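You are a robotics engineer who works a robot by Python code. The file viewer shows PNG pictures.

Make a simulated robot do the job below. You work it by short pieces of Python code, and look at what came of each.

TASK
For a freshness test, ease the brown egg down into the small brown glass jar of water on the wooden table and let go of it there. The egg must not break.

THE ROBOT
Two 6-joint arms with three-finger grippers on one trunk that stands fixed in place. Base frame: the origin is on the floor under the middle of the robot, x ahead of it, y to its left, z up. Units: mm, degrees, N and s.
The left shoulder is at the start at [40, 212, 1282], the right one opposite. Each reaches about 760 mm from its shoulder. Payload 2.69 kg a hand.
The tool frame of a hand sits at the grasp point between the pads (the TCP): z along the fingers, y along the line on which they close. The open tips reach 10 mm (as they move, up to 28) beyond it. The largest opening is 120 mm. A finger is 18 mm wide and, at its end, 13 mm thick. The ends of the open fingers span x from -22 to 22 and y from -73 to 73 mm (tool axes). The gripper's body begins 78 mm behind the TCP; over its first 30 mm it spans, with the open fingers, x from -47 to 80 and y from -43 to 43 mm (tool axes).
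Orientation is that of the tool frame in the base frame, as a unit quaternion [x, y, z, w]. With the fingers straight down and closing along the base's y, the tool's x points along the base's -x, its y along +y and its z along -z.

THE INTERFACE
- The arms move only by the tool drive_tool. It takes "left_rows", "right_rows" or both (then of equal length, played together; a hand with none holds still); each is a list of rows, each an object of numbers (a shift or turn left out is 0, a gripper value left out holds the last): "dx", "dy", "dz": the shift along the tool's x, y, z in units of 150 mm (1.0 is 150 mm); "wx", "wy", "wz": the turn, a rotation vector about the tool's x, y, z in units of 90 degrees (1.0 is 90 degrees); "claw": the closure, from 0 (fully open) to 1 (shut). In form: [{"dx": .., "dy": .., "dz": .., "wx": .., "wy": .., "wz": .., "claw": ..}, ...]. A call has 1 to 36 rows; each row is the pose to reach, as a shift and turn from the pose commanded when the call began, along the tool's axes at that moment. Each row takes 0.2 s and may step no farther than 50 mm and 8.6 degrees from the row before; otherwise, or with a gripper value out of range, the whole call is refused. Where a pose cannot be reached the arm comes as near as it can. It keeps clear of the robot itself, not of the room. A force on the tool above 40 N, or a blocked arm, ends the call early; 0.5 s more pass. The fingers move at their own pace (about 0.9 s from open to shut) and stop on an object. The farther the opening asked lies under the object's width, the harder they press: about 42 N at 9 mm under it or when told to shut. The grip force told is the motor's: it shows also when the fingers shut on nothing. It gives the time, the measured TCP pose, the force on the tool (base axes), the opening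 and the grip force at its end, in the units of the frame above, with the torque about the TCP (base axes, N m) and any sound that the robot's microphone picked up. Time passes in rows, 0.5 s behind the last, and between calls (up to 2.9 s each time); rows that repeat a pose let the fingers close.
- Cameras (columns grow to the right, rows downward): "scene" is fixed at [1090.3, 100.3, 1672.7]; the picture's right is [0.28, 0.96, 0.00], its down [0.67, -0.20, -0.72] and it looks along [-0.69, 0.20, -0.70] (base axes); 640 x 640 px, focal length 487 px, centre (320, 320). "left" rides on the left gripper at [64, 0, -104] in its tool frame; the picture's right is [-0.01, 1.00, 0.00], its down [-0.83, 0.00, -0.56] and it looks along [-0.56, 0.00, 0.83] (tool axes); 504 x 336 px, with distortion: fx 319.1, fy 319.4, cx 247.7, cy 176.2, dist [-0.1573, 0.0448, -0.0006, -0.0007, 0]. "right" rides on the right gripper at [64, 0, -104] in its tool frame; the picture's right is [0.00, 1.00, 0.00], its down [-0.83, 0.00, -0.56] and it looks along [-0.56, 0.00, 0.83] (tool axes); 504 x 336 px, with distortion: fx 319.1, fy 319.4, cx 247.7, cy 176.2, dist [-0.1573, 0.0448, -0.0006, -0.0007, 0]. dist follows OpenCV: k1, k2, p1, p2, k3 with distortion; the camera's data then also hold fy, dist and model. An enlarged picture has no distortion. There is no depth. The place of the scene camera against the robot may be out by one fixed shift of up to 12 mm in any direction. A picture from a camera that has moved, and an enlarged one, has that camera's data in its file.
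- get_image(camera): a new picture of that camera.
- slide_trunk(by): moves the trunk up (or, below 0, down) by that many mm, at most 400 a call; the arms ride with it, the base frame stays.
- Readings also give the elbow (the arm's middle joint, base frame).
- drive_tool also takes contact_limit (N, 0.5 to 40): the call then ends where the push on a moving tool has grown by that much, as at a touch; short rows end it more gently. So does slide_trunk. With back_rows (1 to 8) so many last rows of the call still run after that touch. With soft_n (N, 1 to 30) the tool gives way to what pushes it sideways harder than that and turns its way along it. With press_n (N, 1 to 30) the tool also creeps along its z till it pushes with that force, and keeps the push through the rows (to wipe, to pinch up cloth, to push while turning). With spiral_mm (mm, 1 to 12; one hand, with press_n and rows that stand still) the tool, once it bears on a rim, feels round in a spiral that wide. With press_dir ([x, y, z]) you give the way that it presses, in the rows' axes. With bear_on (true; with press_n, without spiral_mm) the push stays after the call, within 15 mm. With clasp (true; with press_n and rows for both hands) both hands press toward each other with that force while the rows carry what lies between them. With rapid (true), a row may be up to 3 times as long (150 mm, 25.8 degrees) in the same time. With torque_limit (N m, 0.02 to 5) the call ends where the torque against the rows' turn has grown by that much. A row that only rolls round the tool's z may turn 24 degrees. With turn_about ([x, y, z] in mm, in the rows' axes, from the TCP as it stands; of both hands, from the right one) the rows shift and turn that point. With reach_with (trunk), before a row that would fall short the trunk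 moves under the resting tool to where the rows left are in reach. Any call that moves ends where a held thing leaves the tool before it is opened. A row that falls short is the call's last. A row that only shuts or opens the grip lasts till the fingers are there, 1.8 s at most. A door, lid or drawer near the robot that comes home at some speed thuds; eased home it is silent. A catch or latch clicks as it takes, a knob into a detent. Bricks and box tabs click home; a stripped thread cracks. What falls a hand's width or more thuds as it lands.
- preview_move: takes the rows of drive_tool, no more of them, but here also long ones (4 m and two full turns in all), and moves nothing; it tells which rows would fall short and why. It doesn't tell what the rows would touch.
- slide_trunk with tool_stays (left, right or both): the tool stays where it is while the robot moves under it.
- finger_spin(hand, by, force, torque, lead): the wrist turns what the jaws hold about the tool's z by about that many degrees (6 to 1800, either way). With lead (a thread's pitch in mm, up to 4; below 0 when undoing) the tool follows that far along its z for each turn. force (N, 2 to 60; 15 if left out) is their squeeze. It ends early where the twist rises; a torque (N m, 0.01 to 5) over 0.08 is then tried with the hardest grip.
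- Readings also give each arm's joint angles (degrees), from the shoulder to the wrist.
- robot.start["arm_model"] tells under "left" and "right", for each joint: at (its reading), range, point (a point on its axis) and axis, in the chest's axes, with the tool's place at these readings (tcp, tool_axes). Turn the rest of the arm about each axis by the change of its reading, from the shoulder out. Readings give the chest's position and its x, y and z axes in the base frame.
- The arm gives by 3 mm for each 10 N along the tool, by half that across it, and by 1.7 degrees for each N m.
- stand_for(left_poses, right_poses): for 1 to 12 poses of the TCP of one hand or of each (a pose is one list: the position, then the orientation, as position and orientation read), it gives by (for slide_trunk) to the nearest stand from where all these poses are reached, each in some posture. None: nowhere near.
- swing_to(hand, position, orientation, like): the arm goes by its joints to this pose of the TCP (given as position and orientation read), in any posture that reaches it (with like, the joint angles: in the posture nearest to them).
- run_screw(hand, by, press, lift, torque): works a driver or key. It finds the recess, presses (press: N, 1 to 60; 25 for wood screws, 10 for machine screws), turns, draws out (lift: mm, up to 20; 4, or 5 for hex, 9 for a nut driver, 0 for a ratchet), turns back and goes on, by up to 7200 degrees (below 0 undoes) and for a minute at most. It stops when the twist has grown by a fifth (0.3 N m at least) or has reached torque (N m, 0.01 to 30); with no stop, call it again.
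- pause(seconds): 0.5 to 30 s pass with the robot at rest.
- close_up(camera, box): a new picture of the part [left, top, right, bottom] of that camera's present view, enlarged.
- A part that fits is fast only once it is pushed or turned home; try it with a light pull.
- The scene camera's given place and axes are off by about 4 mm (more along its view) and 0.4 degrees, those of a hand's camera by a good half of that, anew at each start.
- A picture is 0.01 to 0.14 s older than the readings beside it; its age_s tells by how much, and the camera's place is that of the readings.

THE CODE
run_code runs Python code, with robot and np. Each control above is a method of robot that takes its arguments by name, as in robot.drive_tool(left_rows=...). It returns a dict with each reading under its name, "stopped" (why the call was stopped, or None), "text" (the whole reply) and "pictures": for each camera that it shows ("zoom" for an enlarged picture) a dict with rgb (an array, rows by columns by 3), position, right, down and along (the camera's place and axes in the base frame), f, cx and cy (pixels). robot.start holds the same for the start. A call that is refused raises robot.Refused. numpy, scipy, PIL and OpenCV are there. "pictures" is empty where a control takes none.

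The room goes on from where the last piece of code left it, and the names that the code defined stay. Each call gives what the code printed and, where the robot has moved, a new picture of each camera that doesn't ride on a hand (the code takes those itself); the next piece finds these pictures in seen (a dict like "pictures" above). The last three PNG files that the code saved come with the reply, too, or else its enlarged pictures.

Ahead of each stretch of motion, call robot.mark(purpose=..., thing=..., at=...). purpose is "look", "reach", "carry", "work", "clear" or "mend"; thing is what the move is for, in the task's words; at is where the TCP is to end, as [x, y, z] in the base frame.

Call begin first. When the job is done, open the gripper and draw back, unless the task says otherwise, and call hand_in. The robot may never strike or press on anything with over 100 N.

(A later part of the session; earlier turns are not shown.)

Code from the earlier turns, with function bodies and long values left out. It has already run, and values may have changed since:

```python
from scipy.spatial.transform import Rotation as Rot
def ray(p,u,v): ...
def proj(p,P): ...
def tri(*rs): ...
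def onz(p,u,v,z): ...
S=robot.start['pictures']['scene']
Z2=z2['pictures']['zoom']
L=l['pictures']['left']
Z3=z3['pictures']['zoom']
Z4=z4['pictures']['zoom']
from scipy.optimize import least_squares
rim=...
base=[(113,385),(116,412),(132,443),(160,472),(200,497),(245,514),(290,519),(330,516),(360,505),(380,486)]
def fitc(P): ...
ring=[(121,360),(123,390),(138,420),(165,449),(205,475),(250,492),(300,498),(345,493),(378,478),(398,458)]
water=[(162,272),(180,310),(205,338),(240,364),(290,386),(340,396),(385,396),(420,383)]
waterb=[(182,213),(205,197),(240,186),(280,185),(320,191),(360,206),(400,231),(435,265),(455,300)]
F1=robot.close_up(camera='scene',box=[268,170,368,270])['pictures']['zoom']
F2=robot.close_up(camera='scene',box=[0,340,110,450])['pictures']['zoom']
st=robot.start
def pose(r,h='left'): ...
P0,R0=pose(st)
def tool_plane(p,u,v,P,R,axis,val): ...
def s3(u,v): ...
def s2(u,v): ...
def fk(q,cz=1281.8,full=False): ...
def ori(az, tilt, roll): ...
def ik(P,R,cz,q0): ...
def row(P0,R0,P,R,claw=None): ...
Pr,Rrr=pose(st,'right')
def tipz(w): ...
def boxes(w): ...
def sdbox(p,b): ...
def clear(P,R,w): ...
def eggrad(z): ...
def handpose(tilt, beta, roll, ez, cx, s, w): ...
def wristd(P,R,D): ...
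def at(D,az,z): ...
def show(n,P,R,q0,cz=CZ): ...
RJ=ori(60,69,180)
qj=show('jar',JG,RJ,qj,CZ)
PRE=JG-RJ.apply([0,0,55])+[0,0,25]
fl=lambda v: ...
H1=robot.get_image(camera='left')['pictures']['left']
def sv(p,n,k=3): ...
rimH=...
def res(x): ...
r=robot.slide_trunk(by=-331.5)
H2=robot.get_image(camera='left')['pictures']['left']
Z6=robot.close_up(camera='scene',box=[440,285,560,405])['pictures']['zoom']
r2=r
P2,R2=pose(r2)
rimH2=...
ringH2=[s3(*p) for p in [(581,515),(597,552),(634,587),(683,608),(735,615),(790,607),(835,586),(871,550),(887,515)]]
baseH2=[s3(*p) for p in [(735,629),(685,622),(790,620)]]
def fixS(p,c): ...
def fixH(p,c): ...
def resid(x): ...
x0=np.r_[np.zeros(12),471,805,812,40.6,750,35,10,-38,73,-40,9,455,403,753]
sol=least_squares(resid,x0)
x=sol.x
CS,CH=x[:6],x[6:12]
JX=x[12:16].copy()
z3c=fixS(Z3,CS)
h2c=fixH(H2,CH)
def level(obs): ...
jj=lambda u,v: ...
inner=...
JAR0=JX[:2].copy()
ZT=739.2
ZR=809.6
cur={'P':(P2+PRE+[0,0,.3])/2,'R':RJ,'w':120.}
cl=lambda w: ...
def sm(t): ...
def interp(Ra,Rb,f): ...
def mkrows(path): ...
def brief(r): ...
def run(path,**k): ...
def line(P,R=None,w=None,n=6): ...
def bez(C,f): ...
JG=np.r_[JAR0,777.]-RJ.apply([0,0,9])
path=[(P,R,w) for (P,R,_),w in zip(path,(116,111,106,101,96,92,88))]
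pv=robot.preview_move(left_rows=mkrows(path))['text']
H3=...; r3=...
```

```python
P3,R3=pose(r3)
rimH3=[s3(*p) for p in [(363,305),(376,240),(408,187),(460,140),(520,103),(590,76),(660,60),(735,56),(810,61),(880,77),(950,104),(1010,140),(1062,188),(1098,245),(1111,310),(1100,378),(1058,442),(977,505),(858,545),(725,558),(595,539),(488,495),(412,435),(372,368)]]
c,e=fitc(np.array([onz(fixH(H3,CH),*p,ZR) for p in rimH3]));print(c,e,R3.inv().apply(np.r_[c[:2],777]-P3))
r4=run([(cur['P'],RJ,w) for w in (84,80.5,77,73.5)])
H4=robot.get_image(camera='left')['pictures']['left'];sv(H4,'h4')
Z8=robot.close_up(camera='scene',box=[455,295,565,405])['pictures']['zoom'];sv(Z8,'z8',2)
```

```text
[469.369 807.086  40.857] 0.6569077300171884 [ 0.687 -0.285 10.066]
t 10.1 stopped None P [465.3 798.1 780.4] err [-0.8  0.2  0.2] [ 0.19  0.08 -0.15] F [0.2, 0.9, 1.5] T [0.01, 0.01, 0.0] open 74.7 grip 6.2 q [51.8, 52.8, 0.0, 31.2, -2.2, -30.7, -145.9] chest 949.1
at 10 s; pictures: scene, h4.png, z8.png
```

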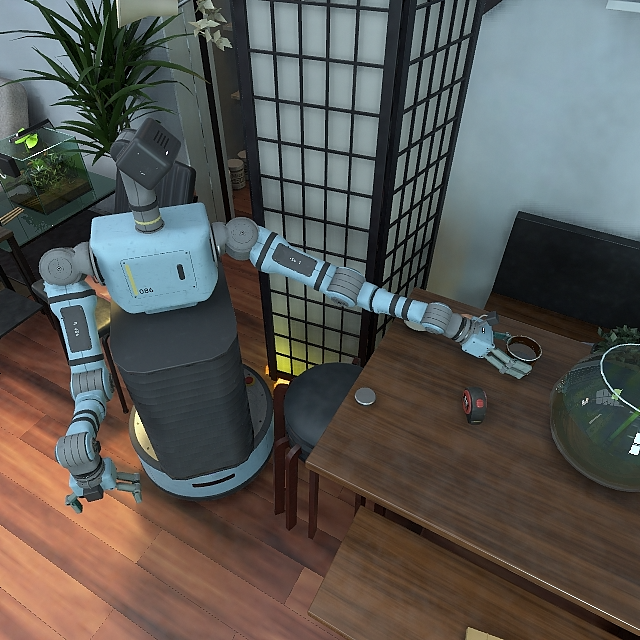

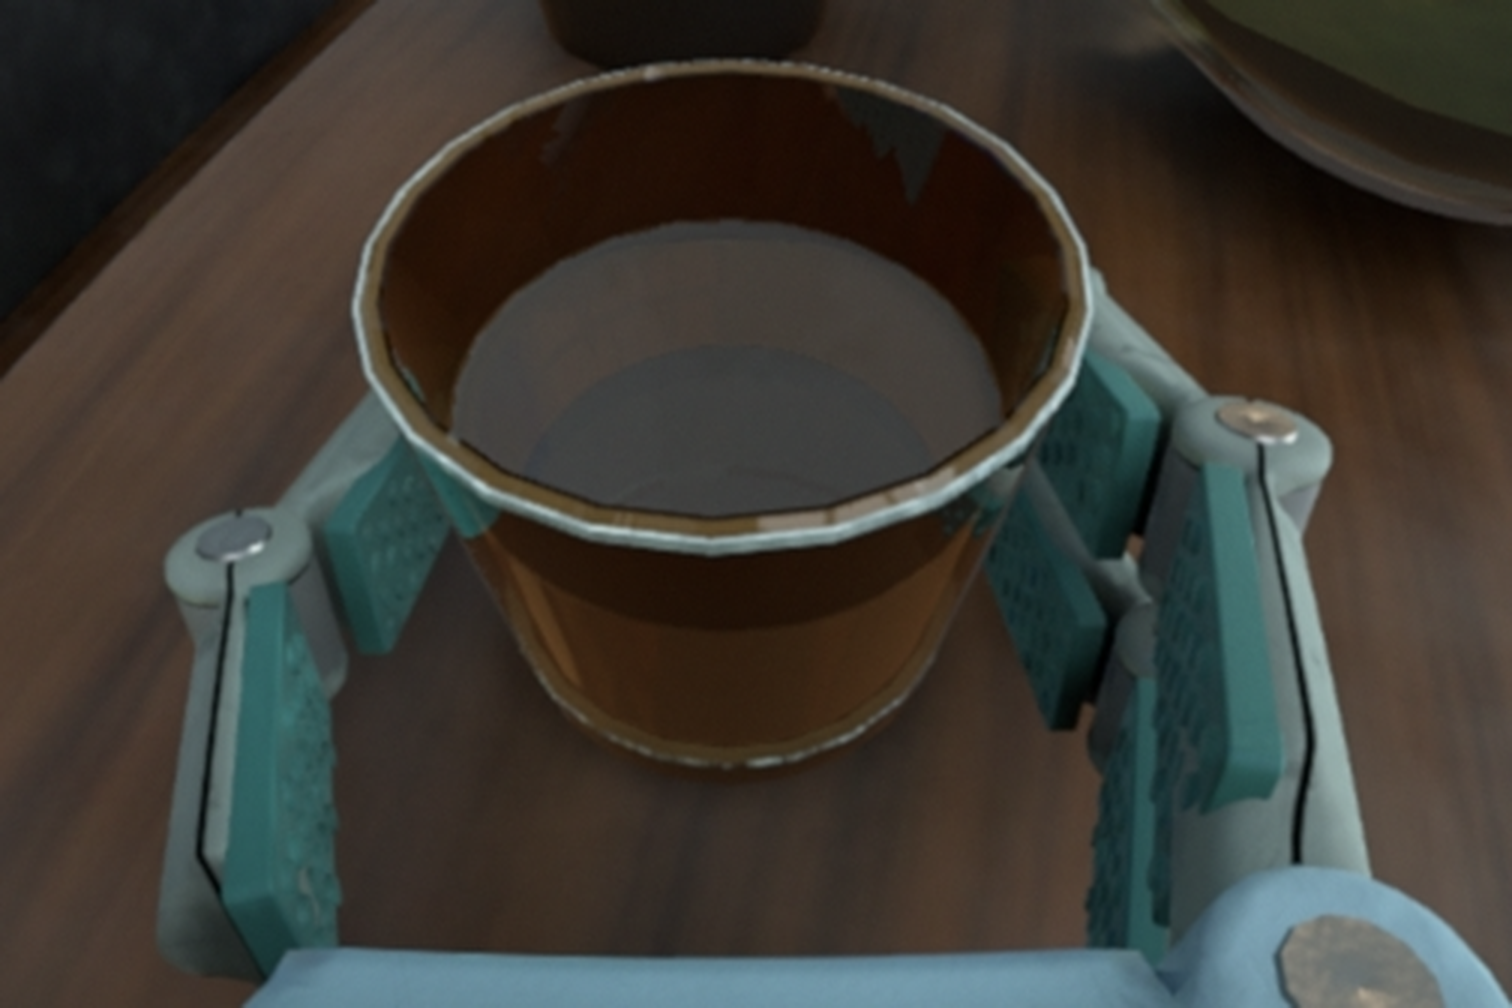

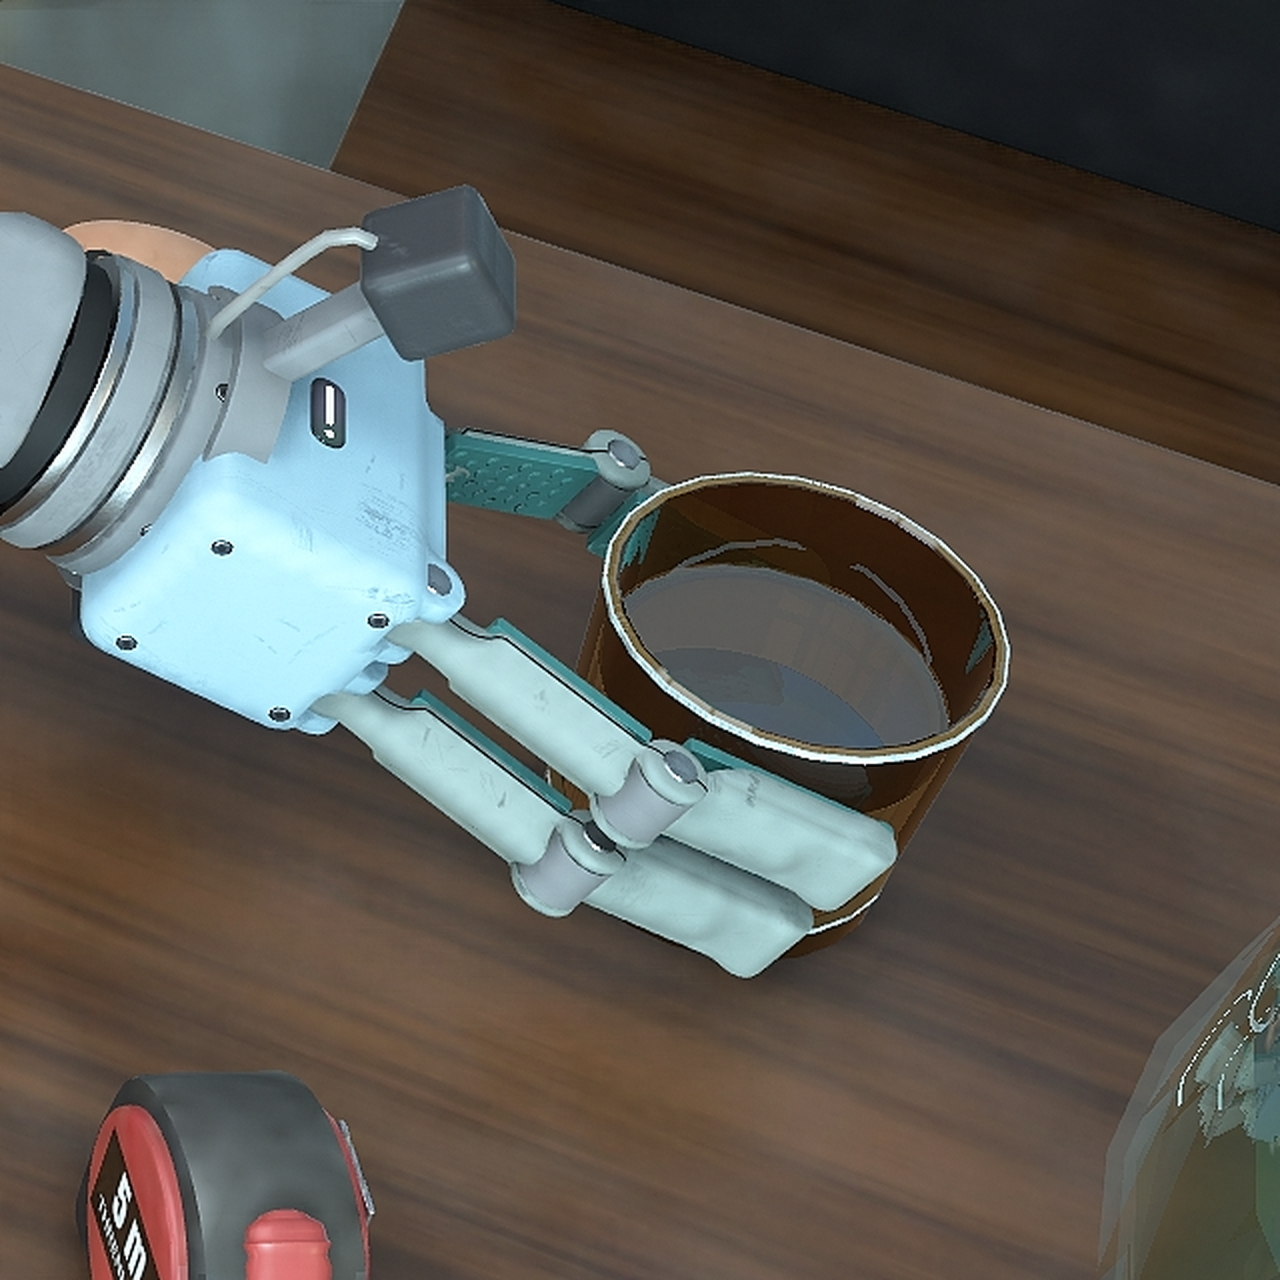

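```python
CZ=949.
NEAR=np.array([422.,612.])
def carry(dxy,n=16,lift=9,end=0.):
    out=[]
    for i in range(1,n+1):
        t=i/n;f=sm(np.clip((t-.06)/.84,0,1));z=lift*sm(min(t/.2,1))-(lift-end)*sm(np.clip((t-.72)/.28,0,1))
        out.append((cur['P']+np.r_[dxy*f,z],cur['R'],None))
    return out
path=[(cur['P'],RJ,70.4)]+carry(NEAR-JAR0)
pv=robot.preview_move(left_rows=mkrows(path))['text'];print(pv)
if 'every row' in pv:
    robot.mark(purpose='carry',thing='small brown glass jar of water',at=fl(path[-1][0]))
    r5=run(path)
    H5=robot.get_image(camera='left')['pictures']['left'];sv(H5,'h5')
    u,v=proj(fixS(S,CS),np.r_[NEAR,790])[0];BOX=[int(u-60),int(v-60),int(u-60)+110,int(v-60)+110];print(BOX)
    Z9=robot.close_up(camera='scene',box=BOX)['pictures']['zoom'];sv(Z9,'z9',2)
```

```text
every row is in reach
t 13.9 stopped None P [417.5 604.8 780.3] err [-0.3  0.1  0.1] [ 0.11  0.22 -0.17] F [0.6, 1.4, 1.0] T [0.06, 0.11, -0.05] open 74.5 grip 14.6 q [6.1, 60.9, 0.0, 108.1, -2.2, -82.8, -109.0] chest 949.1
[380, 295, 490, 405]
at 14 s; pictures: scene, h5.png, z9.png
```

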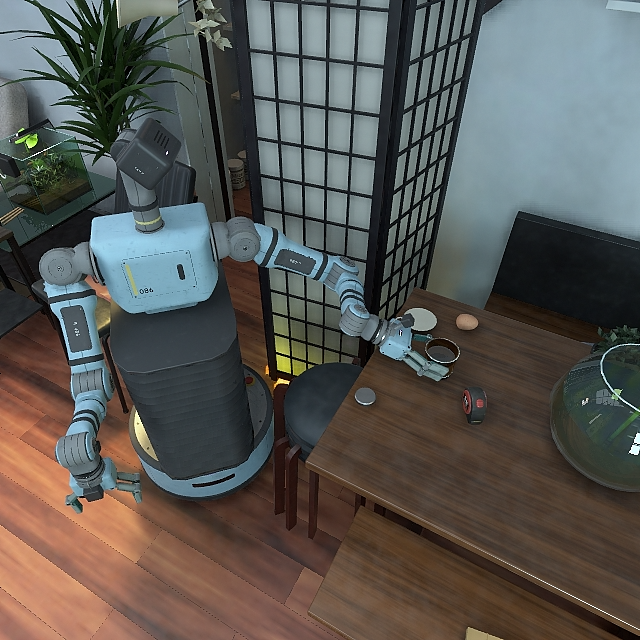

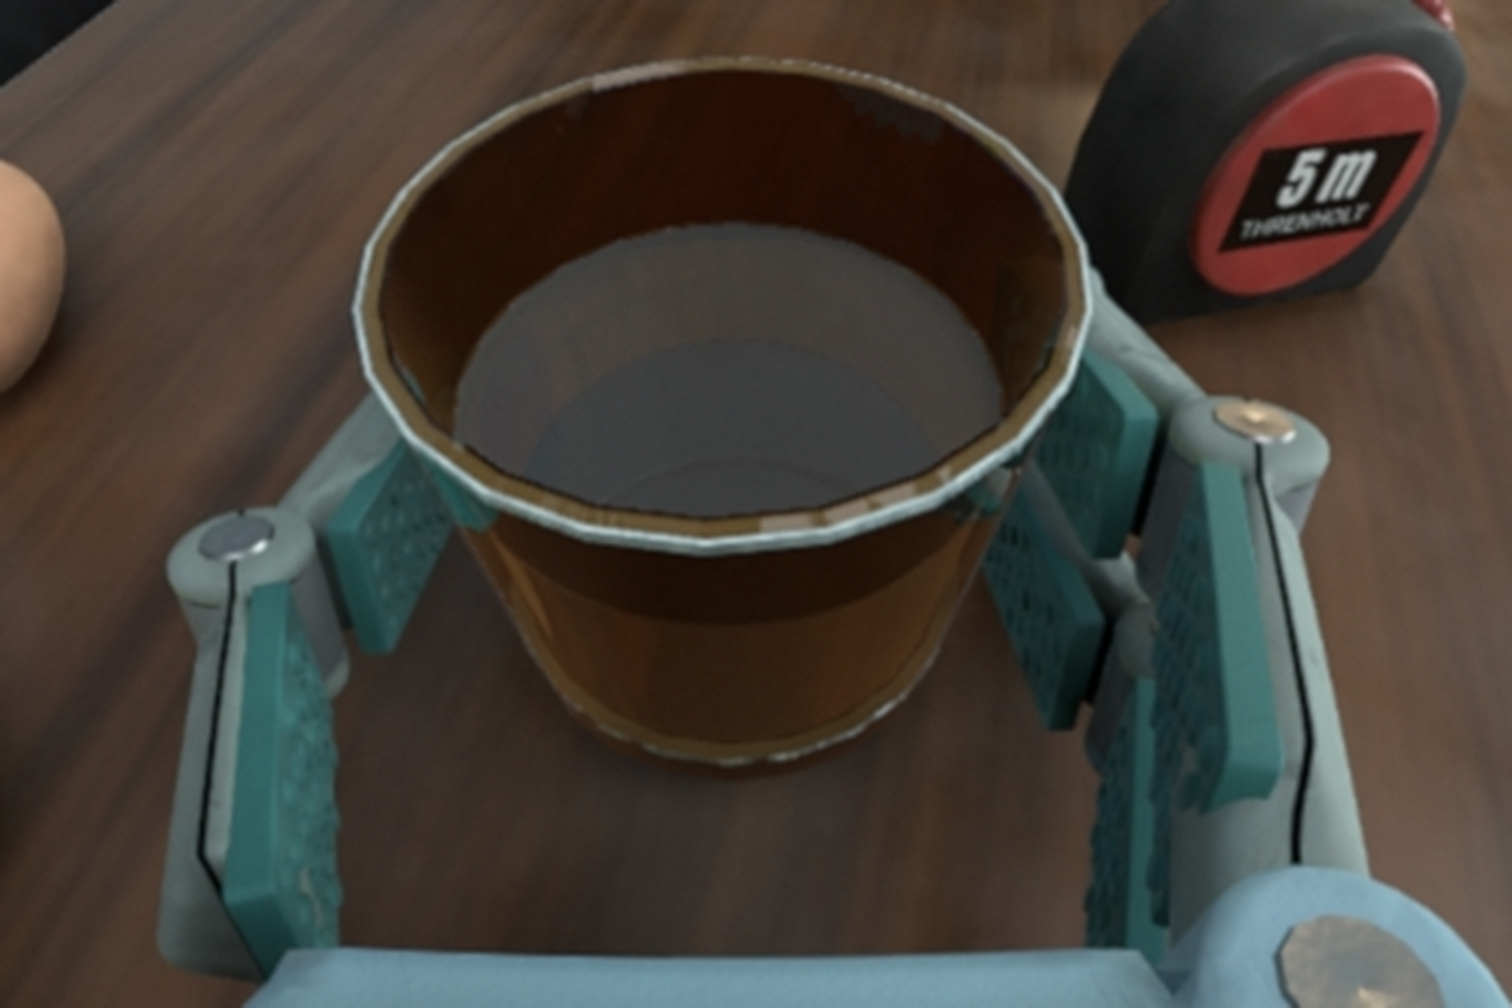

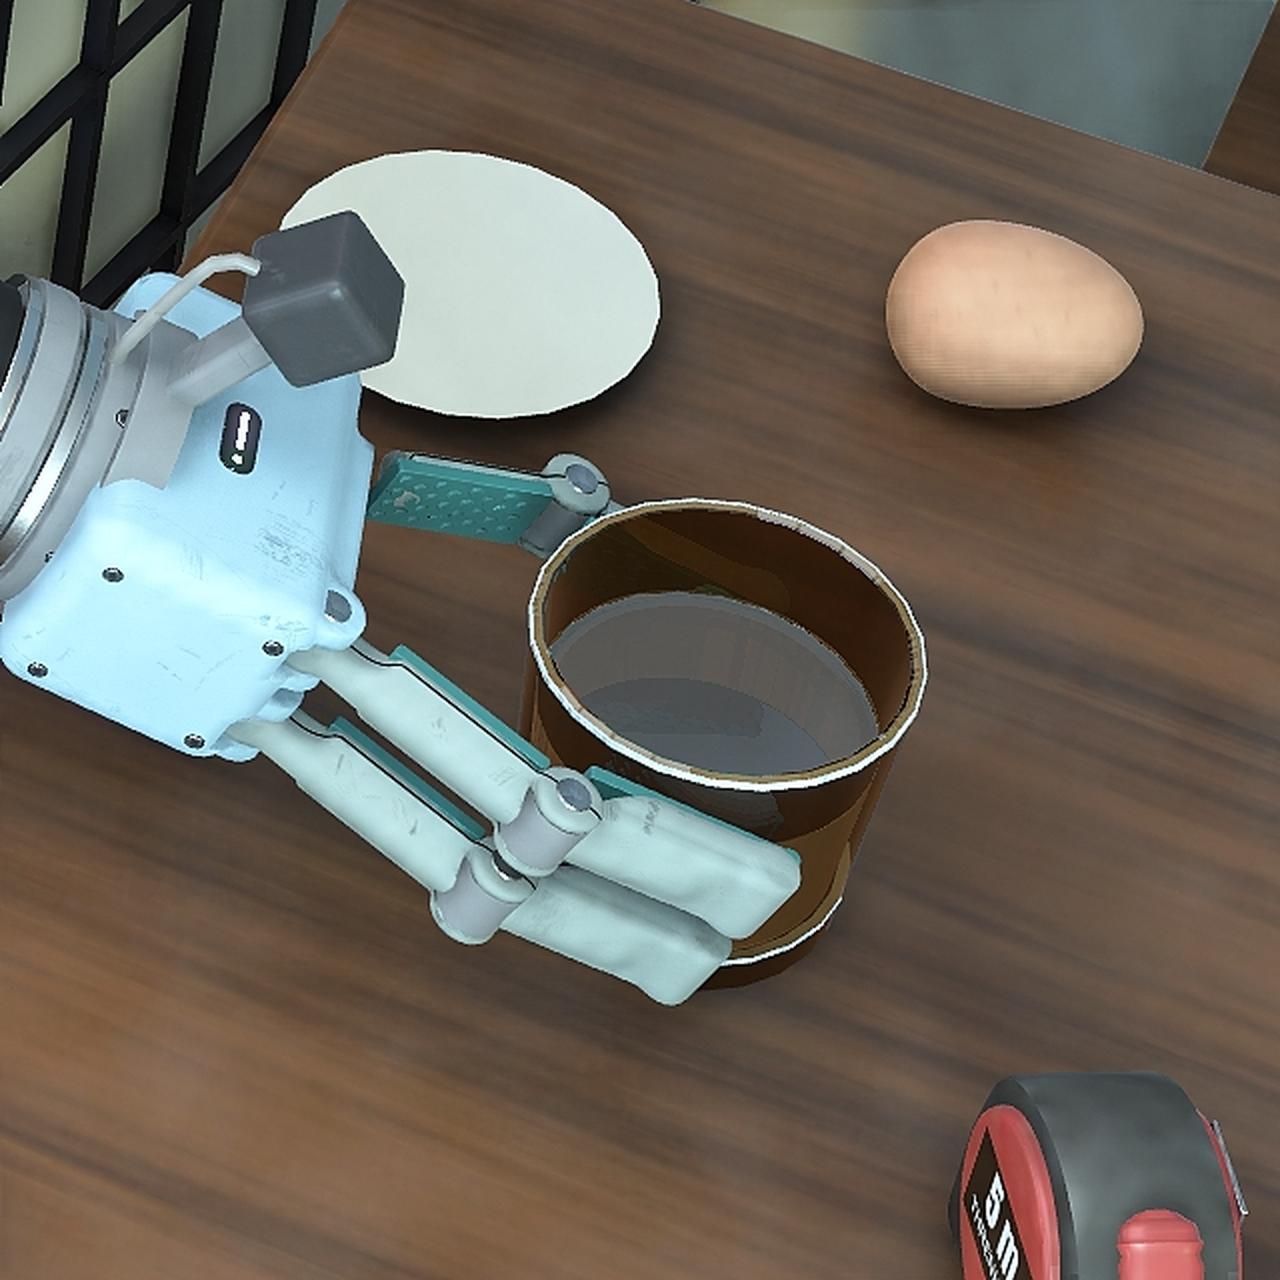

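```python
from scipy.ndimage import map_coordinates,gaussian_filter
def contour(p,c,rmin,rmax,angs=np.arange(0,360,10)):
    g=gaussian_filter(p['rgb'][...,0].astype(float),.7);out=[]
    for a in np.radians(angs):
        r=np.arange(rmin,rmax,.1);v=map_coordinates(g,[c[1]+r*np.sin(a),c[0]+r*np.cos(a)],order=3,mode='nearest')
        i=np.argmin(np.gradient(v));out.append((c[0]+r[i]*np.cos(a),c[1]+r[i]*np.sin(a)))
    return out
cE=contour(Z4,(312,315),75,150)
TT=np.cos(np.linspace(0,np.pi,200))
def eggsup(e,n):
    # support of the egg along unit n; e: middle, az, pitch, a, b, k
    ax=np.array([np.cos(np.radians(e[4]))*np.cos(np.radians(e[3])),np.cos(np.radians(e[4]))*np.sin(np.radians(e[3])),np.sin(np.radians(e[4]))])
    c=n@ax;return e[:3]@n+np.max(e[5]*TT*c+e[6]*np.sqrt(1-TT**2)*(1-e[7]*TT)*np.sqrt(max(1-c*c,0)))
def planes(cam,cs,closed=True):
    ds=np.array([ray(cam,*p)[1] for p in cs]);m=ds.mean(0);out=[]
    for i in (range(len(ds)) if closed else range(1,len(ds)-1)):
        n=np.cross(ds[i],ds[(i+1)%len(ds)]-ds[i-1]);n/=np.linalg.norm(n)
        if n@m>0:n=-n
        out.append((n,n@cam['position']))
    return out
PL=planes(fixS(Z4,CS),cE)
PL5=planes(fixH(H5,CH),[s3(*p) for p in [(3,160),(30,178),(52,205),(65,255),(60,305),(45,345),(22,375),(2,392)]],False)
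def res(e):return [eggsup(e,n)-d for n,d in PL]+[.2*(eggsup(e,n)-d) for n,d in PL5]+[eggsup(e,np.array([0,0,-1.]))+ZT,.02*(e[4]+5)]
s_=least_squares(res,[311,751,761,68,-5,29,21.5,.1]);EG=s_.x;print(EG,np.abs(s_.fun[:36]).max(),s_.fun[36:-2]*5)
print('saucer',[fitc(np.array([onz(fixS(Z9,CS),*s2(*p),z) for p in [(282,222),(330,172),(440,150),(560,180),(640,245),(660,300),(620,375),(510,418),(400,405)]]))[0] for z in (750,760)])
q=np.array(r5['left_joint angles'])
for tilt in (19,21,23,25):
    R=ori(EG[3],tilt,180)
    q=show('egg%d'%tilt,EG[:3]-R.apply([0,0,19]),R,[59,69,0,44,26,-96,-164],CZ)
    q=show(' pre',EG[:3]-R.apply([0,0,79]),R,q,CZ)
```

```text
[311.488 751.011 761.044  61.467   1.506  28.774  21.511   0.151] 0.5145980366319236 [ 0.103  0.221  0.493  0.602  0.082 -0.439]
saucer [array([255.043, 640.557,  45.028]), array([264.047, 634.829,  44.542])]
egg19 [  59.   69.    0.   37.   28.  -93. -172.] 3.9 elbow [145. 486. 919.] wrist [272. 678. 986.]
 pre [  66.   70.    0.   45.   24. -104. -172.] 1.4 elbow [144. 488. 933.] wrist [ 264.  664. 1044.]
egg21 [  55.   70.    0.   41.   32.  -92. -170.] 0.0 elbow [137. 488. 914.] wrist [270. 676. 985.]
 pre [  57.   73.    0.   51.   33. -103. -167.] 0.0 elbow [126. 493. 926.] wrist [ 260.  657. 1041.]
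egg23 [  45.   73.    0.   47.   40.  -90. -165.] 0.0 elbow [119. 493. 909.] wrist [267. 669. 981.]
 pre [  45.   78.    0.   57.   45. -100. -160.] 0.0 elbow [102. 500. 926.] wrist [ 256.  648. 1037.]
egg25 [  35.   77.    0.   52.   49.  -87. -159.] 0.0 elbow [101. 498. 911.] wrist [263. 662. 978.]
 pre [  21.   90.    0.   63.   67.  -88. -149.] 0.1 elbow [ 65. 506. 959.] wrist [ 251.  640. 1032.]
at 14 s; pictures: none, as the robot has not moved
```

```python
def eggori(leanaz,tilt,axaz):
    z=ori(leanaz,tilt,0).apply([0,0,1]);a=np.array([np.cos(np.radians(axaz)),np.sin(np.radians(axaz)),0])
    y=np.cross(z,a);y/=np.linalg.norm(y);return Rot.from_matrix(np.c_[np.cross(y,z),y,z])
RE_=eggori(76,23,64)
EC=EG[:3]-4*np.array([np.cos(np.radians(63)),np.sin(np.radians(63)),0])
PE=EC-RE_.apply([0,0,18.5+55])
show('egg',EC-RE_.apply([0,0,18.5]),RE_,[59,69,0,44,26,-96,-164],CZ)
A=cur['P'].copy()
path=[(A,RJ,w) for w in (75,80,90)]
n=14
for i in range(1,n+1):
    f=sm(i/n);P=bez([A,A+[0,-5,95],A+[-5,25,120],PE+[40,-35,50],PE],f)
    path.append((P,interp(RJ,RE_,sm(np.clip((i/n-.1)/.9,0,1))),np.interp(i/n,[0,.15,.5,.9],[94,102,102,66])))
q=np.array(r5['left_joint angles']);JN=np.r_[NEAR,ZR]
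for P,R,w in path:
    q=show(str(P.round(0))+' clr %.1f'%clear(P-JN,R,w).min(),P,R,q,CZ)
print(robot.preview_move(left_rows=mkrows(path))['text'])
```

```text
egg [  49.   69.    0.   48.   30.  -94. -164.] 0.0 elbow [136. 487. 903.] wrist [287. 657. 981.]
[418. 605. 780.] clr -2.0 [   6.   61.    0.  108.   -2.  -83. -109.] 0.0 elbow [ 83. 468. 810.] wrist [315. 427. 859.]
[418. 605. 780.] clr 0.2 [   6.   61.    0.  108.   -2.  -83. -109.] 0.0 elbow [ 83. 468. 810.] wrist [315. 427. 859.]
[418. 605. 780.] clr 5.2 [   6.   61.    0.  108.   -2.  -83. -109.] 0.0 elbow [ 83. 468. 810.] wrist [315. 427. 859.]
[418. 604. 786.] clr 8.7 [   7.   61.    0.  108.   -2.  -84. -109.] 0.0 elbow [ 84. 470. 813.] wrist [315. 426. 865.]
[418. 604. 800.] clr 10.3 [   9.   63.    0.  109.    1.  -85. -110.] 0.0 elbow [ 87. 474. 822.] wrist [315. 426. 880.]
[417. 605. 819.] clr 9.4 [  12.   65.    0.  110.    6.  -88. -112.] 0.0 elbow [ 92. 479. 835.] wrist [317. 429. 906.]
[415. 609. 840.] clr 6.2 [  17.   67.    0.  109.   12.  -92. -116.] 0.0 elbow [100. 483. 849.] wrist [318. 436. 937.]
[410. 615. 858.] clr 19.5 [  23.   69.    0.  106.   18.  -95. -121.] 0.0 elbow [108. 486. 861.] wrist [320. 448. 969.]
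[402. 626. 870.] clr 31.4 [  29.   70.    0.  102.   23.  -98. -126.] 0.0 elbow [113. 488. 874.] wrist [319. 466. 997.]
[390. 640. 877.] clr 39.7 [  34.   71.    0.   97.   28. -100. -131.] 0.0 elbow [116. 490. 886.] wrist [ 315.  490. 1020.]
[374. 656. 876.] clr 38.9 [  37.   73.    0.   90.   33. -102. -135.] 0.0 elbow [114. 493. 897.] wrist [ 309.  517. 1035.]
[356. 673. 871.] clr 27.7 [  39.   74.    0.   84.   36. -103. -140.] 0.0 elbow [111. 495. 905.] wrist [ 302.  546. 1043.]
[339. 688. 861.] clr 27.1 [  42.   75.    0.   77.   38. -103. -146.] 0.0 elbow [111. 496. 910.] wrist [ 294.  575. 1044.]
[324. 702. 850.] clr 43.8 [  45.   74.    0.   70.   37. -104. -151.] 0.0 elbow [115. 495. 912.] wrist [ 288.  599. 1042.]
[312. 711. 839.] clr 55.9 [  48.   73.    0.   63.   34. -105. -156.] 0.0 elbow [122. 493. 913.] wrist [ 284.  619. 1037.]
[305. 718. 832.] clr 62.4 [  51.   72.    0.   59.   31. -105. -160.] 0.0 elbow [128. 491. 914.] wrist [ 282.  632. 1033.]
[303. 720. 829.] clr 64.4 [  52.   71.    0.   57.   30. -105. -162.] 0.0 elbow [130. 491. 914.] wrist [ 282.  636. 1032.]
every row is in reach
at 14 s; pictures: scene
```

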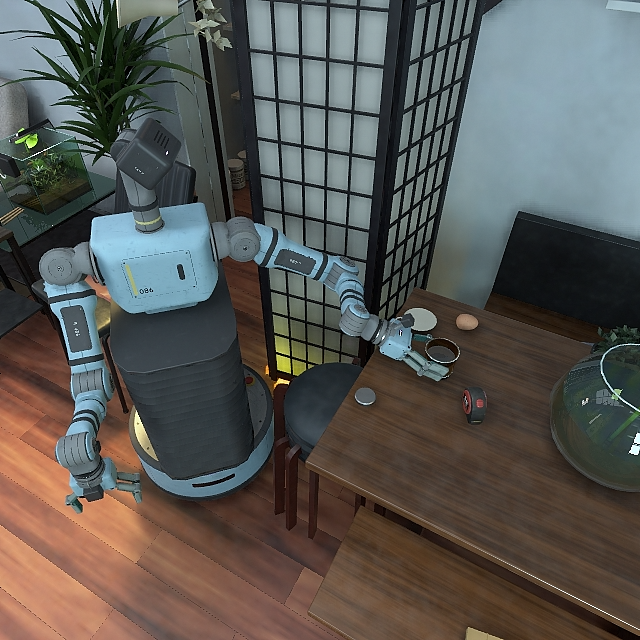

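```python
JGN=A.copy()
robot.mark(purpose='clear',thing='small brown glass jar of water',at=fl(A))
run([(A,RJ,w) for w in (75,80,98)])
p2=[(P,R,float(np.interp((i+1)/n,[0,.15,.5,.9],[102,108,108,64]))) for i,(P,R,w) in enumerate(path[3:])]
robot.mark(purpose='reach',thing='brown egg',at=fl(EC-RE_.apply([0,0,18.5])))
r6=run(p2)
H6=robot.get_image(camera='left')['pictures']['left'];sv(H6,'h6')
Z10=robot.close_up(camera='scene',box=[405,265,515,375])['pictures']['zoom'];sv(Z10,'z10',2)
Z11=robot.close_up(camera='scene',box=[408,325,473,390])['pictures']['zoom'];sv(Z11,'z11',2)
```

```text
t 15.5 stopped None P [417.7 604.4 780.7] err [-0.1 -0.3  0.5] [-0.09  0.39 -0.21] F [-1.0, 1.0, -0.1] T [-0.02, 0.01, 0.01] open 97.9 grip 0.2 q [6.5, 60.7, 0.0, 108.1, -2.1, -83.1, -109.4] chest 949.0
t 18.8 stopped None P [302.8 720.2 827.1] err [ 0.1  0.6 -1.6] [-0.13  0.09 -0.12] F [0.4, 0.6, -0.3] T [0.01, 0.0, 0.02] open 64.1 grip 0.1 q [51.4, 71.9, 0.0, 57.1, 31.0, -104.5, -161.2] chest 949.0
at 19 s; pictures: scene, h6.png, z10.png, z11.png
```

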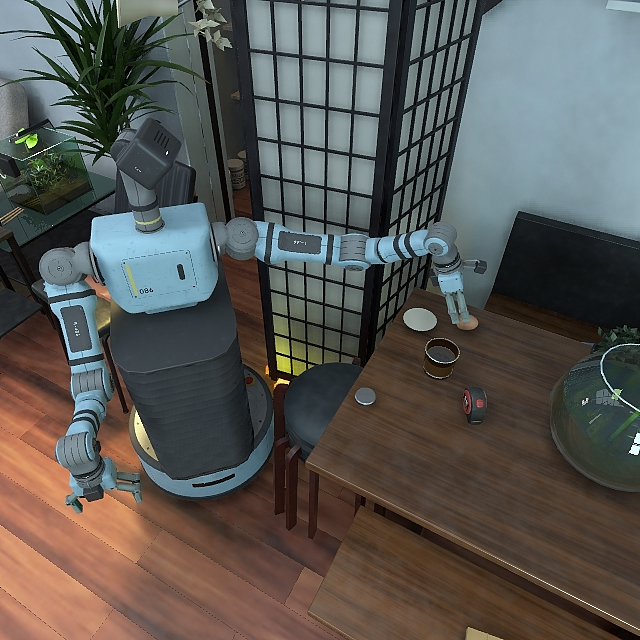

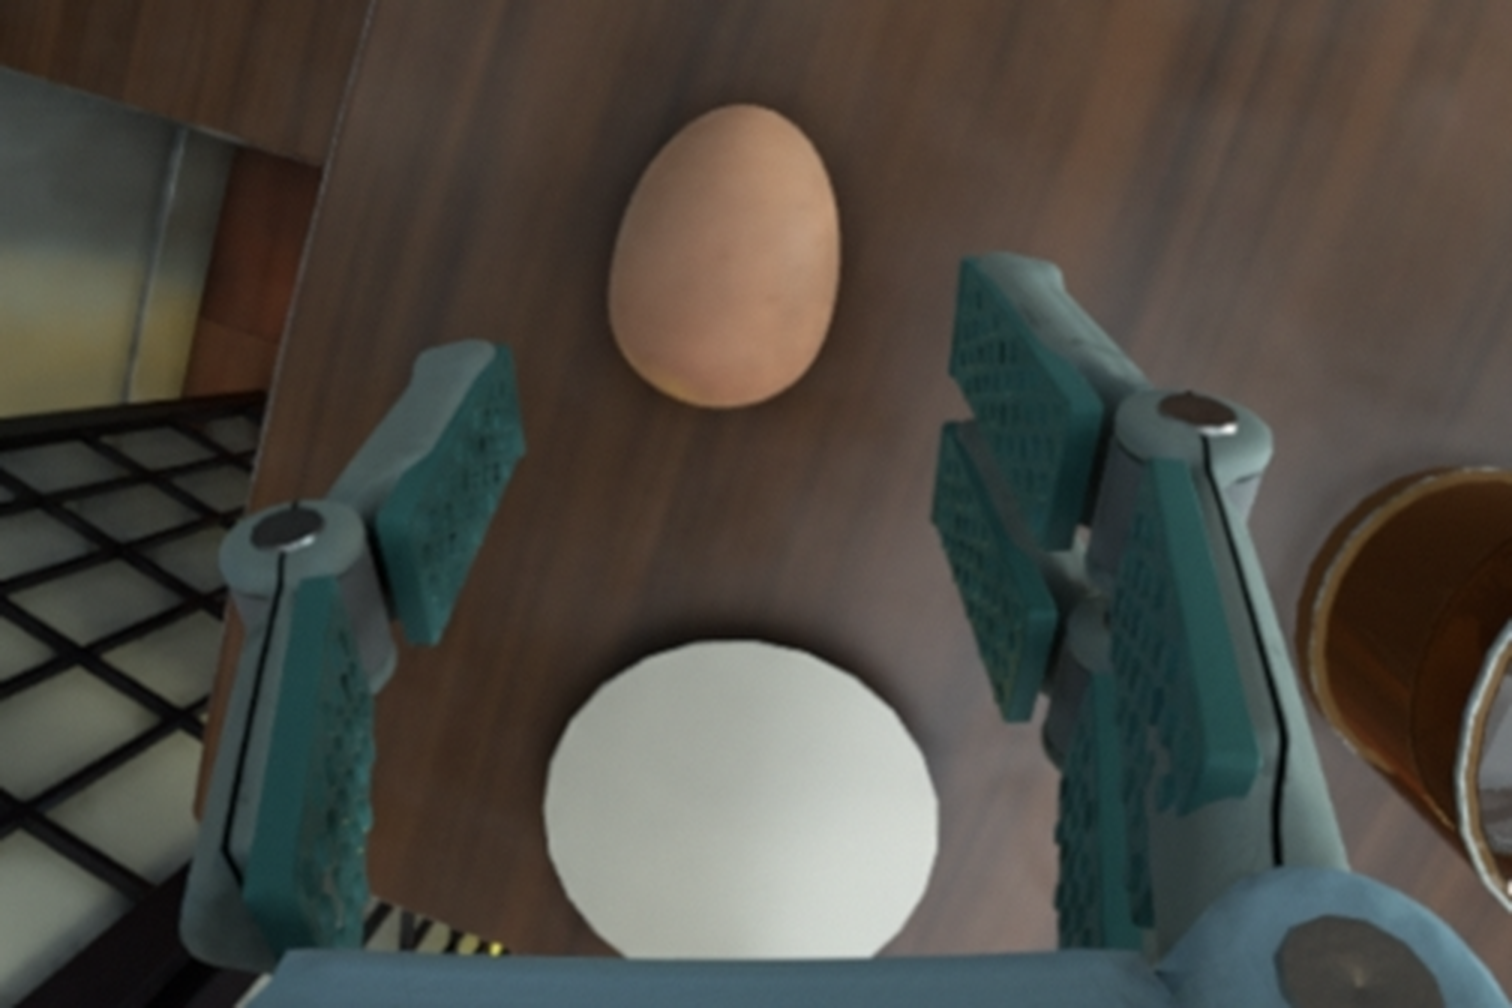

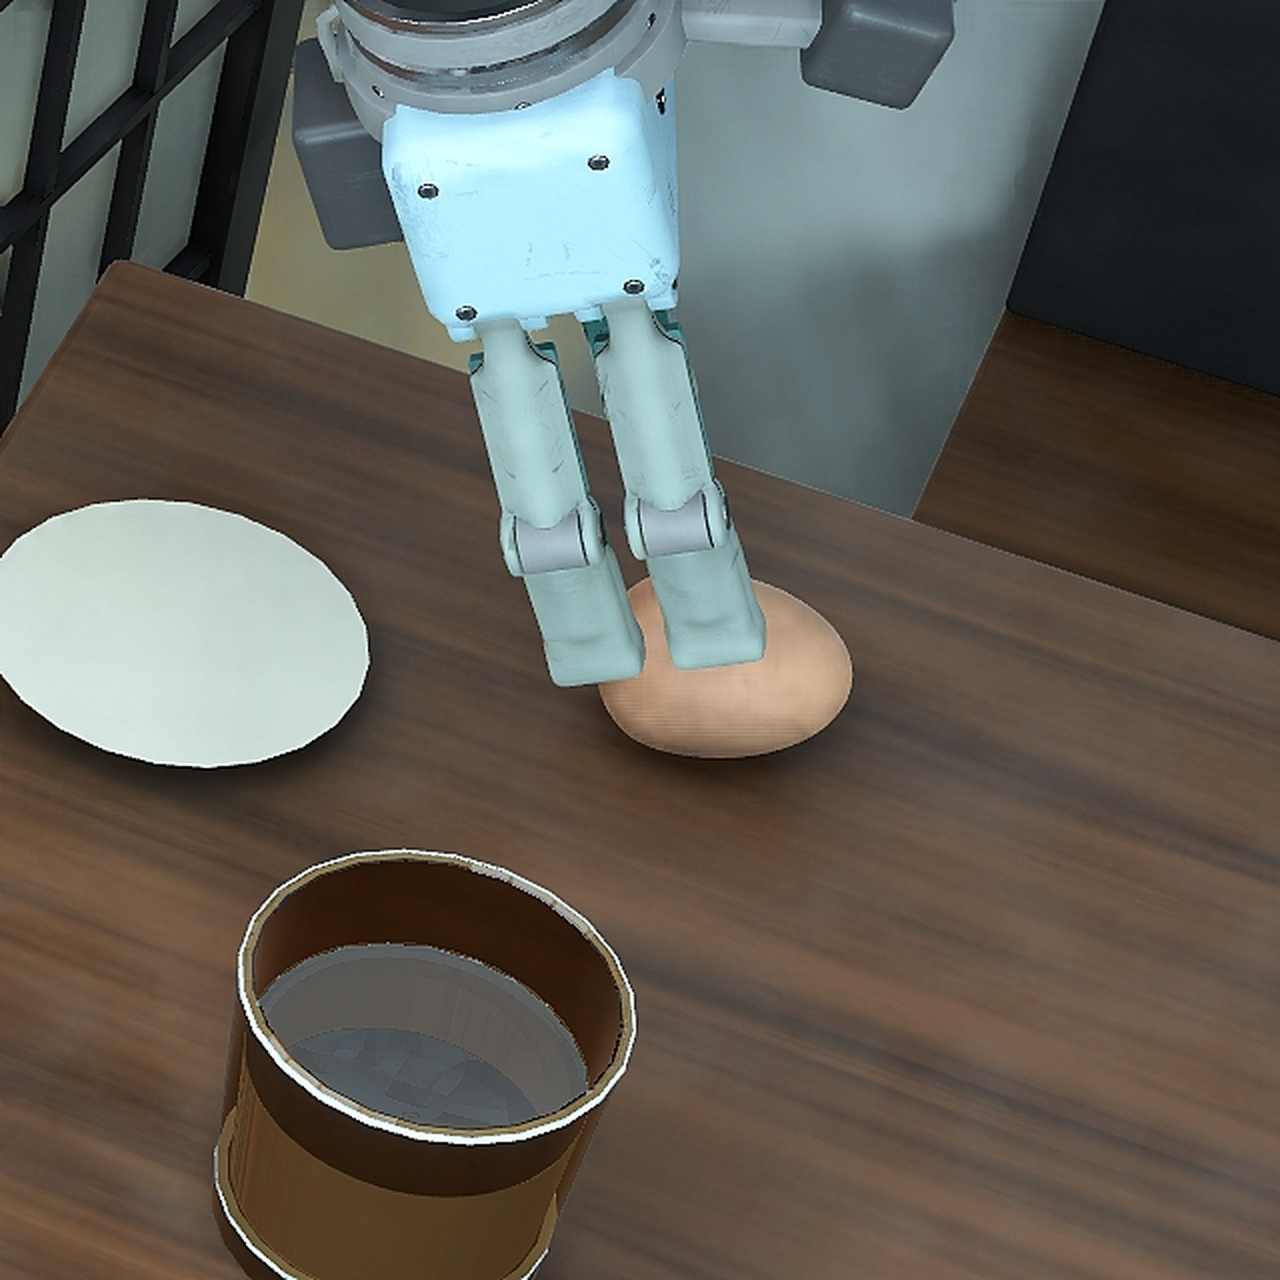

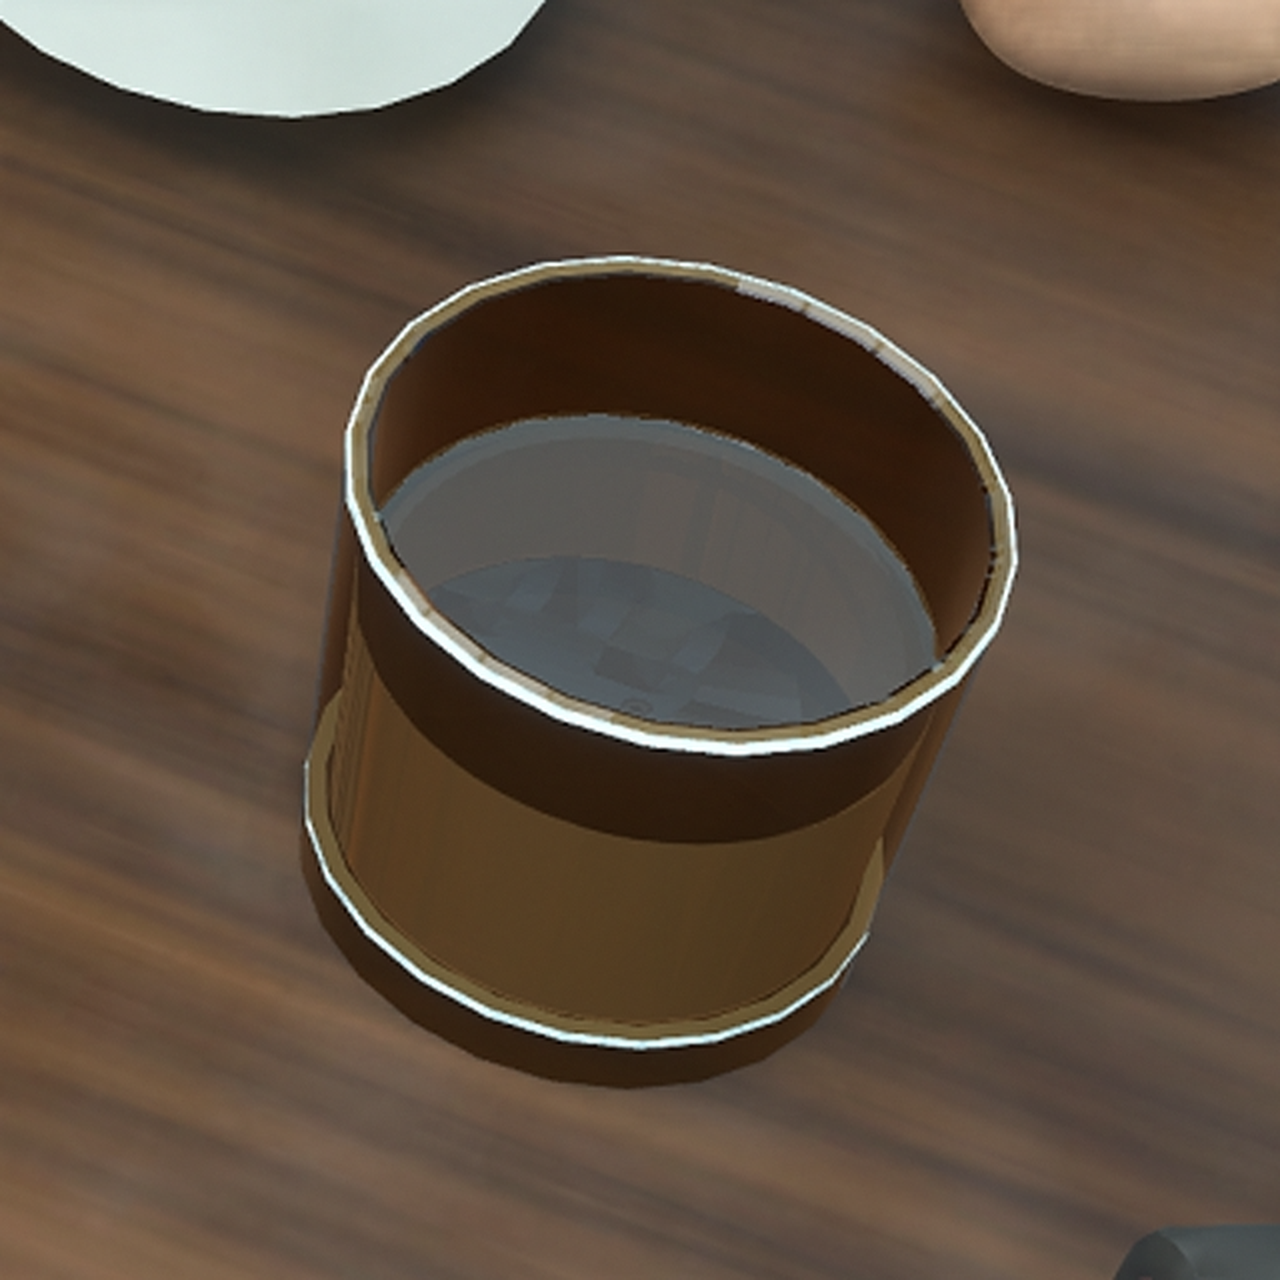

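```python
P6,R6=pose(r6);h6=fixH(H6,CH)
c6=contour(H6,s3(725,262),30,58)
PL6=planes(h6,c6)
def res(e):return [eggsup(e,n)-d-n@e[8:11] for n,d in PL]+[eggsup(e,n)-d for n,d in PL6]+[.5*(eggsup(e,np.array([0,0,-1.]))+ZT)]+list(e[8:11]*.2)
s_=least_squares(res,np.r_[EG,0,0,0]);print(s_.x,np.abs(s_.fun).max());EG=s_.x[:8]
print('egg in tool',R6.inv().apply(EG[:3]-P6))
for nme,uv,y in [('A tip near',(961,262),32),('A tip far',(949,373),32),('B tip near',(943,424),32),('B tip far',(932,518),32),('T tip near',(511,346),-32),('T tip far',(526,450),-32),('T root',(441,642),-32),('B root',(1005,720),32)]:
    print(nme,tool_plane(h6,*s3(*uv),P6,R6,1,y))
print('knuckles',tool_plane(h6,*s3(286,524),P6,R6,0,10),tool_plane(h6,*s3(1197,409),P6,R6,0,23),'model tip',tipz(64))
rim11=[s2(*p) for p in [(345,435),(364,373),(408,321),(470,283),(545,261),(628,254),(716,265),(800,291),(875,331),(940,380),(985,437),(1013,498),(1018,560),(1002,625),(960,680),(900,721),(825,747),(738,756),(645,745),(560,721),(485,679),(420,628),(372,568),(347,500)]]
c,e=fitc(np.array([onz(fixS(Z11,CS),*p,ZR) for p in rim11]));print('jar',c,e);JN=np.r_[c[:2],ZR]
in11=[s2(*p) for p in [(370,440),(385,385),(425,337),(480,300),(550,279),(628,272),(712,283),(795,310),(865,347),(925,395),(968,445),(992,500),(997,560),(981,615),(942,663),(888,700),(820,723),(738,730),(650,721),(570,698),(495,658),(435,608),(394,555),(372,497)]]
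print('inner',fitc(np.array([onz(fixS(Z11,CS),*p,ZR) for p in in11])))
```

```text
[308.12  752.558 761.821  50.871  11.07   28.78   21.582   0.149  -2.091
   0.597   2.235] 0.5245056385089653
egg in tool [ 4.044 -3.668 72.848]
A tip near [16.39  32.    34.407]
A tip far [-1.771 32.    33.908]
B tip near [-10.907  32.     33.807]
B tip far [-29.036  32.     33.23 ]
T tip near [ 12.012 -32.     12.864]
T tip far [ -4.137 -32.     13.336]
T root [ -0.882 -32.    -32.285]
B root [-24.646  32.    -20.188]
knuckles [ 10.    -47.735 -26.89 ] [ 23.     41.475 -27.522] model tip 26.28764776339225
jar [422.033 613.537  40.675] 0.3790802795608741
inner (array([421.829, 613.848,  37.464]), np.float64(0.5541302566206312))
at 19 s; pictures: none, as the robot has not moved
```

```python
for nme,p,r in (('L',L,st),('H2',H2,r2),('H3',H3,r3),('H4',H4,r4),('H5',H5,r5),('H6',H6,r6)):
    P,R=pose(r);print(nme,R.inv().apply(p['position']-P),R.inv().apply(p['right']),R.inv().apply(p['along']), 'fk',(fk(np.array(r['left_joint angles']),r['chest position'][2])[0]-P).round(1))
def toolcam(c):
    p={k:L[k] for k in('f','fy','cx','cy','dist')};s,co=0.5567,0.8307
    p.update(position=np.array([64,0,-104.]),right=np.array([0,1.,0]),down=np.array([-co,0,-s]),along=np.array([-s,0,co]))
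    return fixH(p,c)
def resid(x):
    h=toolcam(x[:6]);hw,pl,t120,t64,kd,ko,kx,k87,k75,g=x[6:];out=[]
    def pt(uv,X):
        o,d=ray(h,*s3(*uv));out.extend(np.cross(np.array(X)-o,d)/.3)
    for y,t,uvs in ((60,t120,[(1203,305),(1170,428),(1158,480),(1130,580),(282,398),(313,508),(1270,812),(150,738)]),(32,t64,[(961,262),(949,373),(943,424),(932,518),(511,346),(526,450),(1005,720),(441,642)])):
        y=y+g
        for uv,X in zip(uvs,[(13+hw,y,t),(13-hw,y,t),(-13+hw,y,t),(-13-hw,y,t),(hw,-y,t),(-hw,-y,t),(-13-hw,y,t-pl),(-hw,-y,t-pl)]):pt(uv,X)
    for y,z,a,b in((32,t64-kd,(286,524),(1197,409)),(43.9,k87,(164,550),(1332,434)),(37.35,k75,(233,535),(1257,417))):
        pt(a,(kx,-y-ko,z));pt(b,(13+kx,y+ko,z))
    return out+list(x[:3]/2.5)+list(x[3:6]/.3)+[g/.5]
sol=least_squares(resid,np.r_[np.zeros(6),8.6,47,9,25,50,13,10,-30,-28,0]);print(sol.x.round(2),np.abs(sol.fun).max());print(np.sqrt(np.diag(np.linalg.inv(sol.jac.T@sol.jac))).round(2))
```

```text
L [  62.4     -0.807 -103.299] [-0.006  1.    -0.003] [-0.557 -0.001  0.831] fk [-0.2  0.   0. ]
H2 [  62.381    2.779 -103.278] [-0.005  1.     0.   ] [-0.557 -0.003  0.83 ] fk [ 0.  -0.5 -1.4]
H3 [  63.135    1.363 -104.072] [-0.004  1.    -0.002] [-0.557 -0.001  0.83 ] fk [-0.2  0.3  0. ]
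H4 [  63.41     2.109 -104.01 ] [-0.006  1.     0.001] [-0.558 -0.004  0.83 ] fk [-0.1  0.3 -0.7]
H5 [  62.936    1.468 -105.024] [-0.005  1.    -0.   ] [-0.556 -0.003  0.831] fk [-0.1  0.1 -0.7]
H6 [  62.205   -0.001 -104.695] [-0.005  1.    -0.   ] [-0.556 -0.002  0.831] fk [-0.9 -0.2 -0.7]
[  1.14   2.15   1.44   0.97   0.26   0.17   8.58  46.96  10.65  27.59
  49.93  14.01   9.47 -27.09 -24.2    0.79] 3.2308585881737284
[0.44 1.45 2.09 0.21 0.18 0.08 0.1  0.37 2.58 2.63 1.99 1.1  1.02 2.95
 3.05 0.22]
at 19 s; pictures: none, as the robot has not moved
```

```python
def resid(x):
    h=toolcam(x[:6]);hw,pl,t120,t64,kd,ko,kx,k87,k75,g,sp,o64,o87,o75=x[6:];out=[]
    def pt(uv,X,o_=0):
        o,d=ray(h,*s3(*uv));out.extend(np.cross(np.array(X)+[0,o_,0]-o,d)/.3)
    for y,t,o_,uvs in ((60,t120,0,[(1203,305),(1170,428),(1158,480),(1130,580),(282,398),(313,508),(1270,812),(150,738)]),(32,t64,o64,[(961,262),(949,373),(943,424),(932,518),(511,346),(526,450),(1005,720),(441,642)])):
        y=y+g
        for uv,X in zip(uvs,[(sp+hw,y,t),(sp-hw,y,t),(-sp+hw,y,t),(-sp-hw,y,t),(hw,-y,t),(-hw,-y,t),(-sp-hw,y,t-pl),(-hw,-y,t-pl)]):pt(uv,X,o_)
    for y,z,o_,a,b in((32,t64-kd,o64,(286,524),(1197,409)),(43.9,k87,o87,(164,550),(1332,434)),(37.35,k75,o75,(233,535),(1257,417))):
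        pt(a,(kx,-y-ko,z),o_);pt(b,(sp+kx,y+ko,z),o_)
    return out+list(x[:3]/2.5)+list(x[3:6]/.3)+[g/.5,(kx-10)/1]
sol=least_squares(resid,np.r_[np.zeros(6),8.6,47,9,25,50,13,10,-30,-28,0,13,0,0,0]);print(sol.x.round(2),np.abs(sol.fun).max());print(np.sqrt(np.diag(np.linalg.inv(sol.jac.T@sol.jac))).round(2))
TC=toolcam(sol.x[:6]);print(TC['position'])
def handcam(P,R):
    p=dict(TC);p['position']=P+R.apply(TC['position'])
    for k in('right','down','along'):p[k]=R.apply(TC[k])
    return p
for nme,(P,R) in (('read',(P6,R6)),('cmd',(cur['P'],cur['R']))):
    PL6=planes(handcam(P,R),c6)
    s_=least_squares(res,np.r_[EG,0,0,0]);print(nme,s_.x,R.inv().apply(s_.x[:3]-P))
print('jar0 by hand cam',fitc(np.array([onz(handcam(P2,R2),*p,ZR) for p in rimH2])),fitc(np.array([onz(handcam(JG,RJ),*p,ZR) for p in rimH3])))
```

```text
[  1.31   2.44   1.64   0.93   0.2    0.16   8.52  46.67   9.86  26.51
  50.48  13.07  10.05 -28.44 -25.7    0.47  12.7    0.04   0.08   0.02] 3.088778124794039
[0.53 1.45 2.09 0.21 0.2  0.08 0.1  0.4  2.6  2.68 1.47 0.86 0.73 2.79
 2.85 0.26 0.13 0.17 0.3  0.3 ]
[  61.059    1.312 -104.   ]
read [311.759 754.097 761.134  51.014  10.87   28.678  21.508   0.148   0.563
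   2.949   0.392] [ 6.632 -1.028 74.403]
cmd [311.688 753.762 761.99   50.996  11.017  28.746  21.563   0.149   0.597
   2.516   1.375] [ 6.389 -1.036 75.213]
jar0 by hand cam (array([472.241, 808.782,  41.496]), np.float64(1.1210816629485194)) (array([472.519, 807.29 ,  41.412]), np.float64(1.2110770501493207))
at 19 s; pictures: none, as the robot has not moved
```

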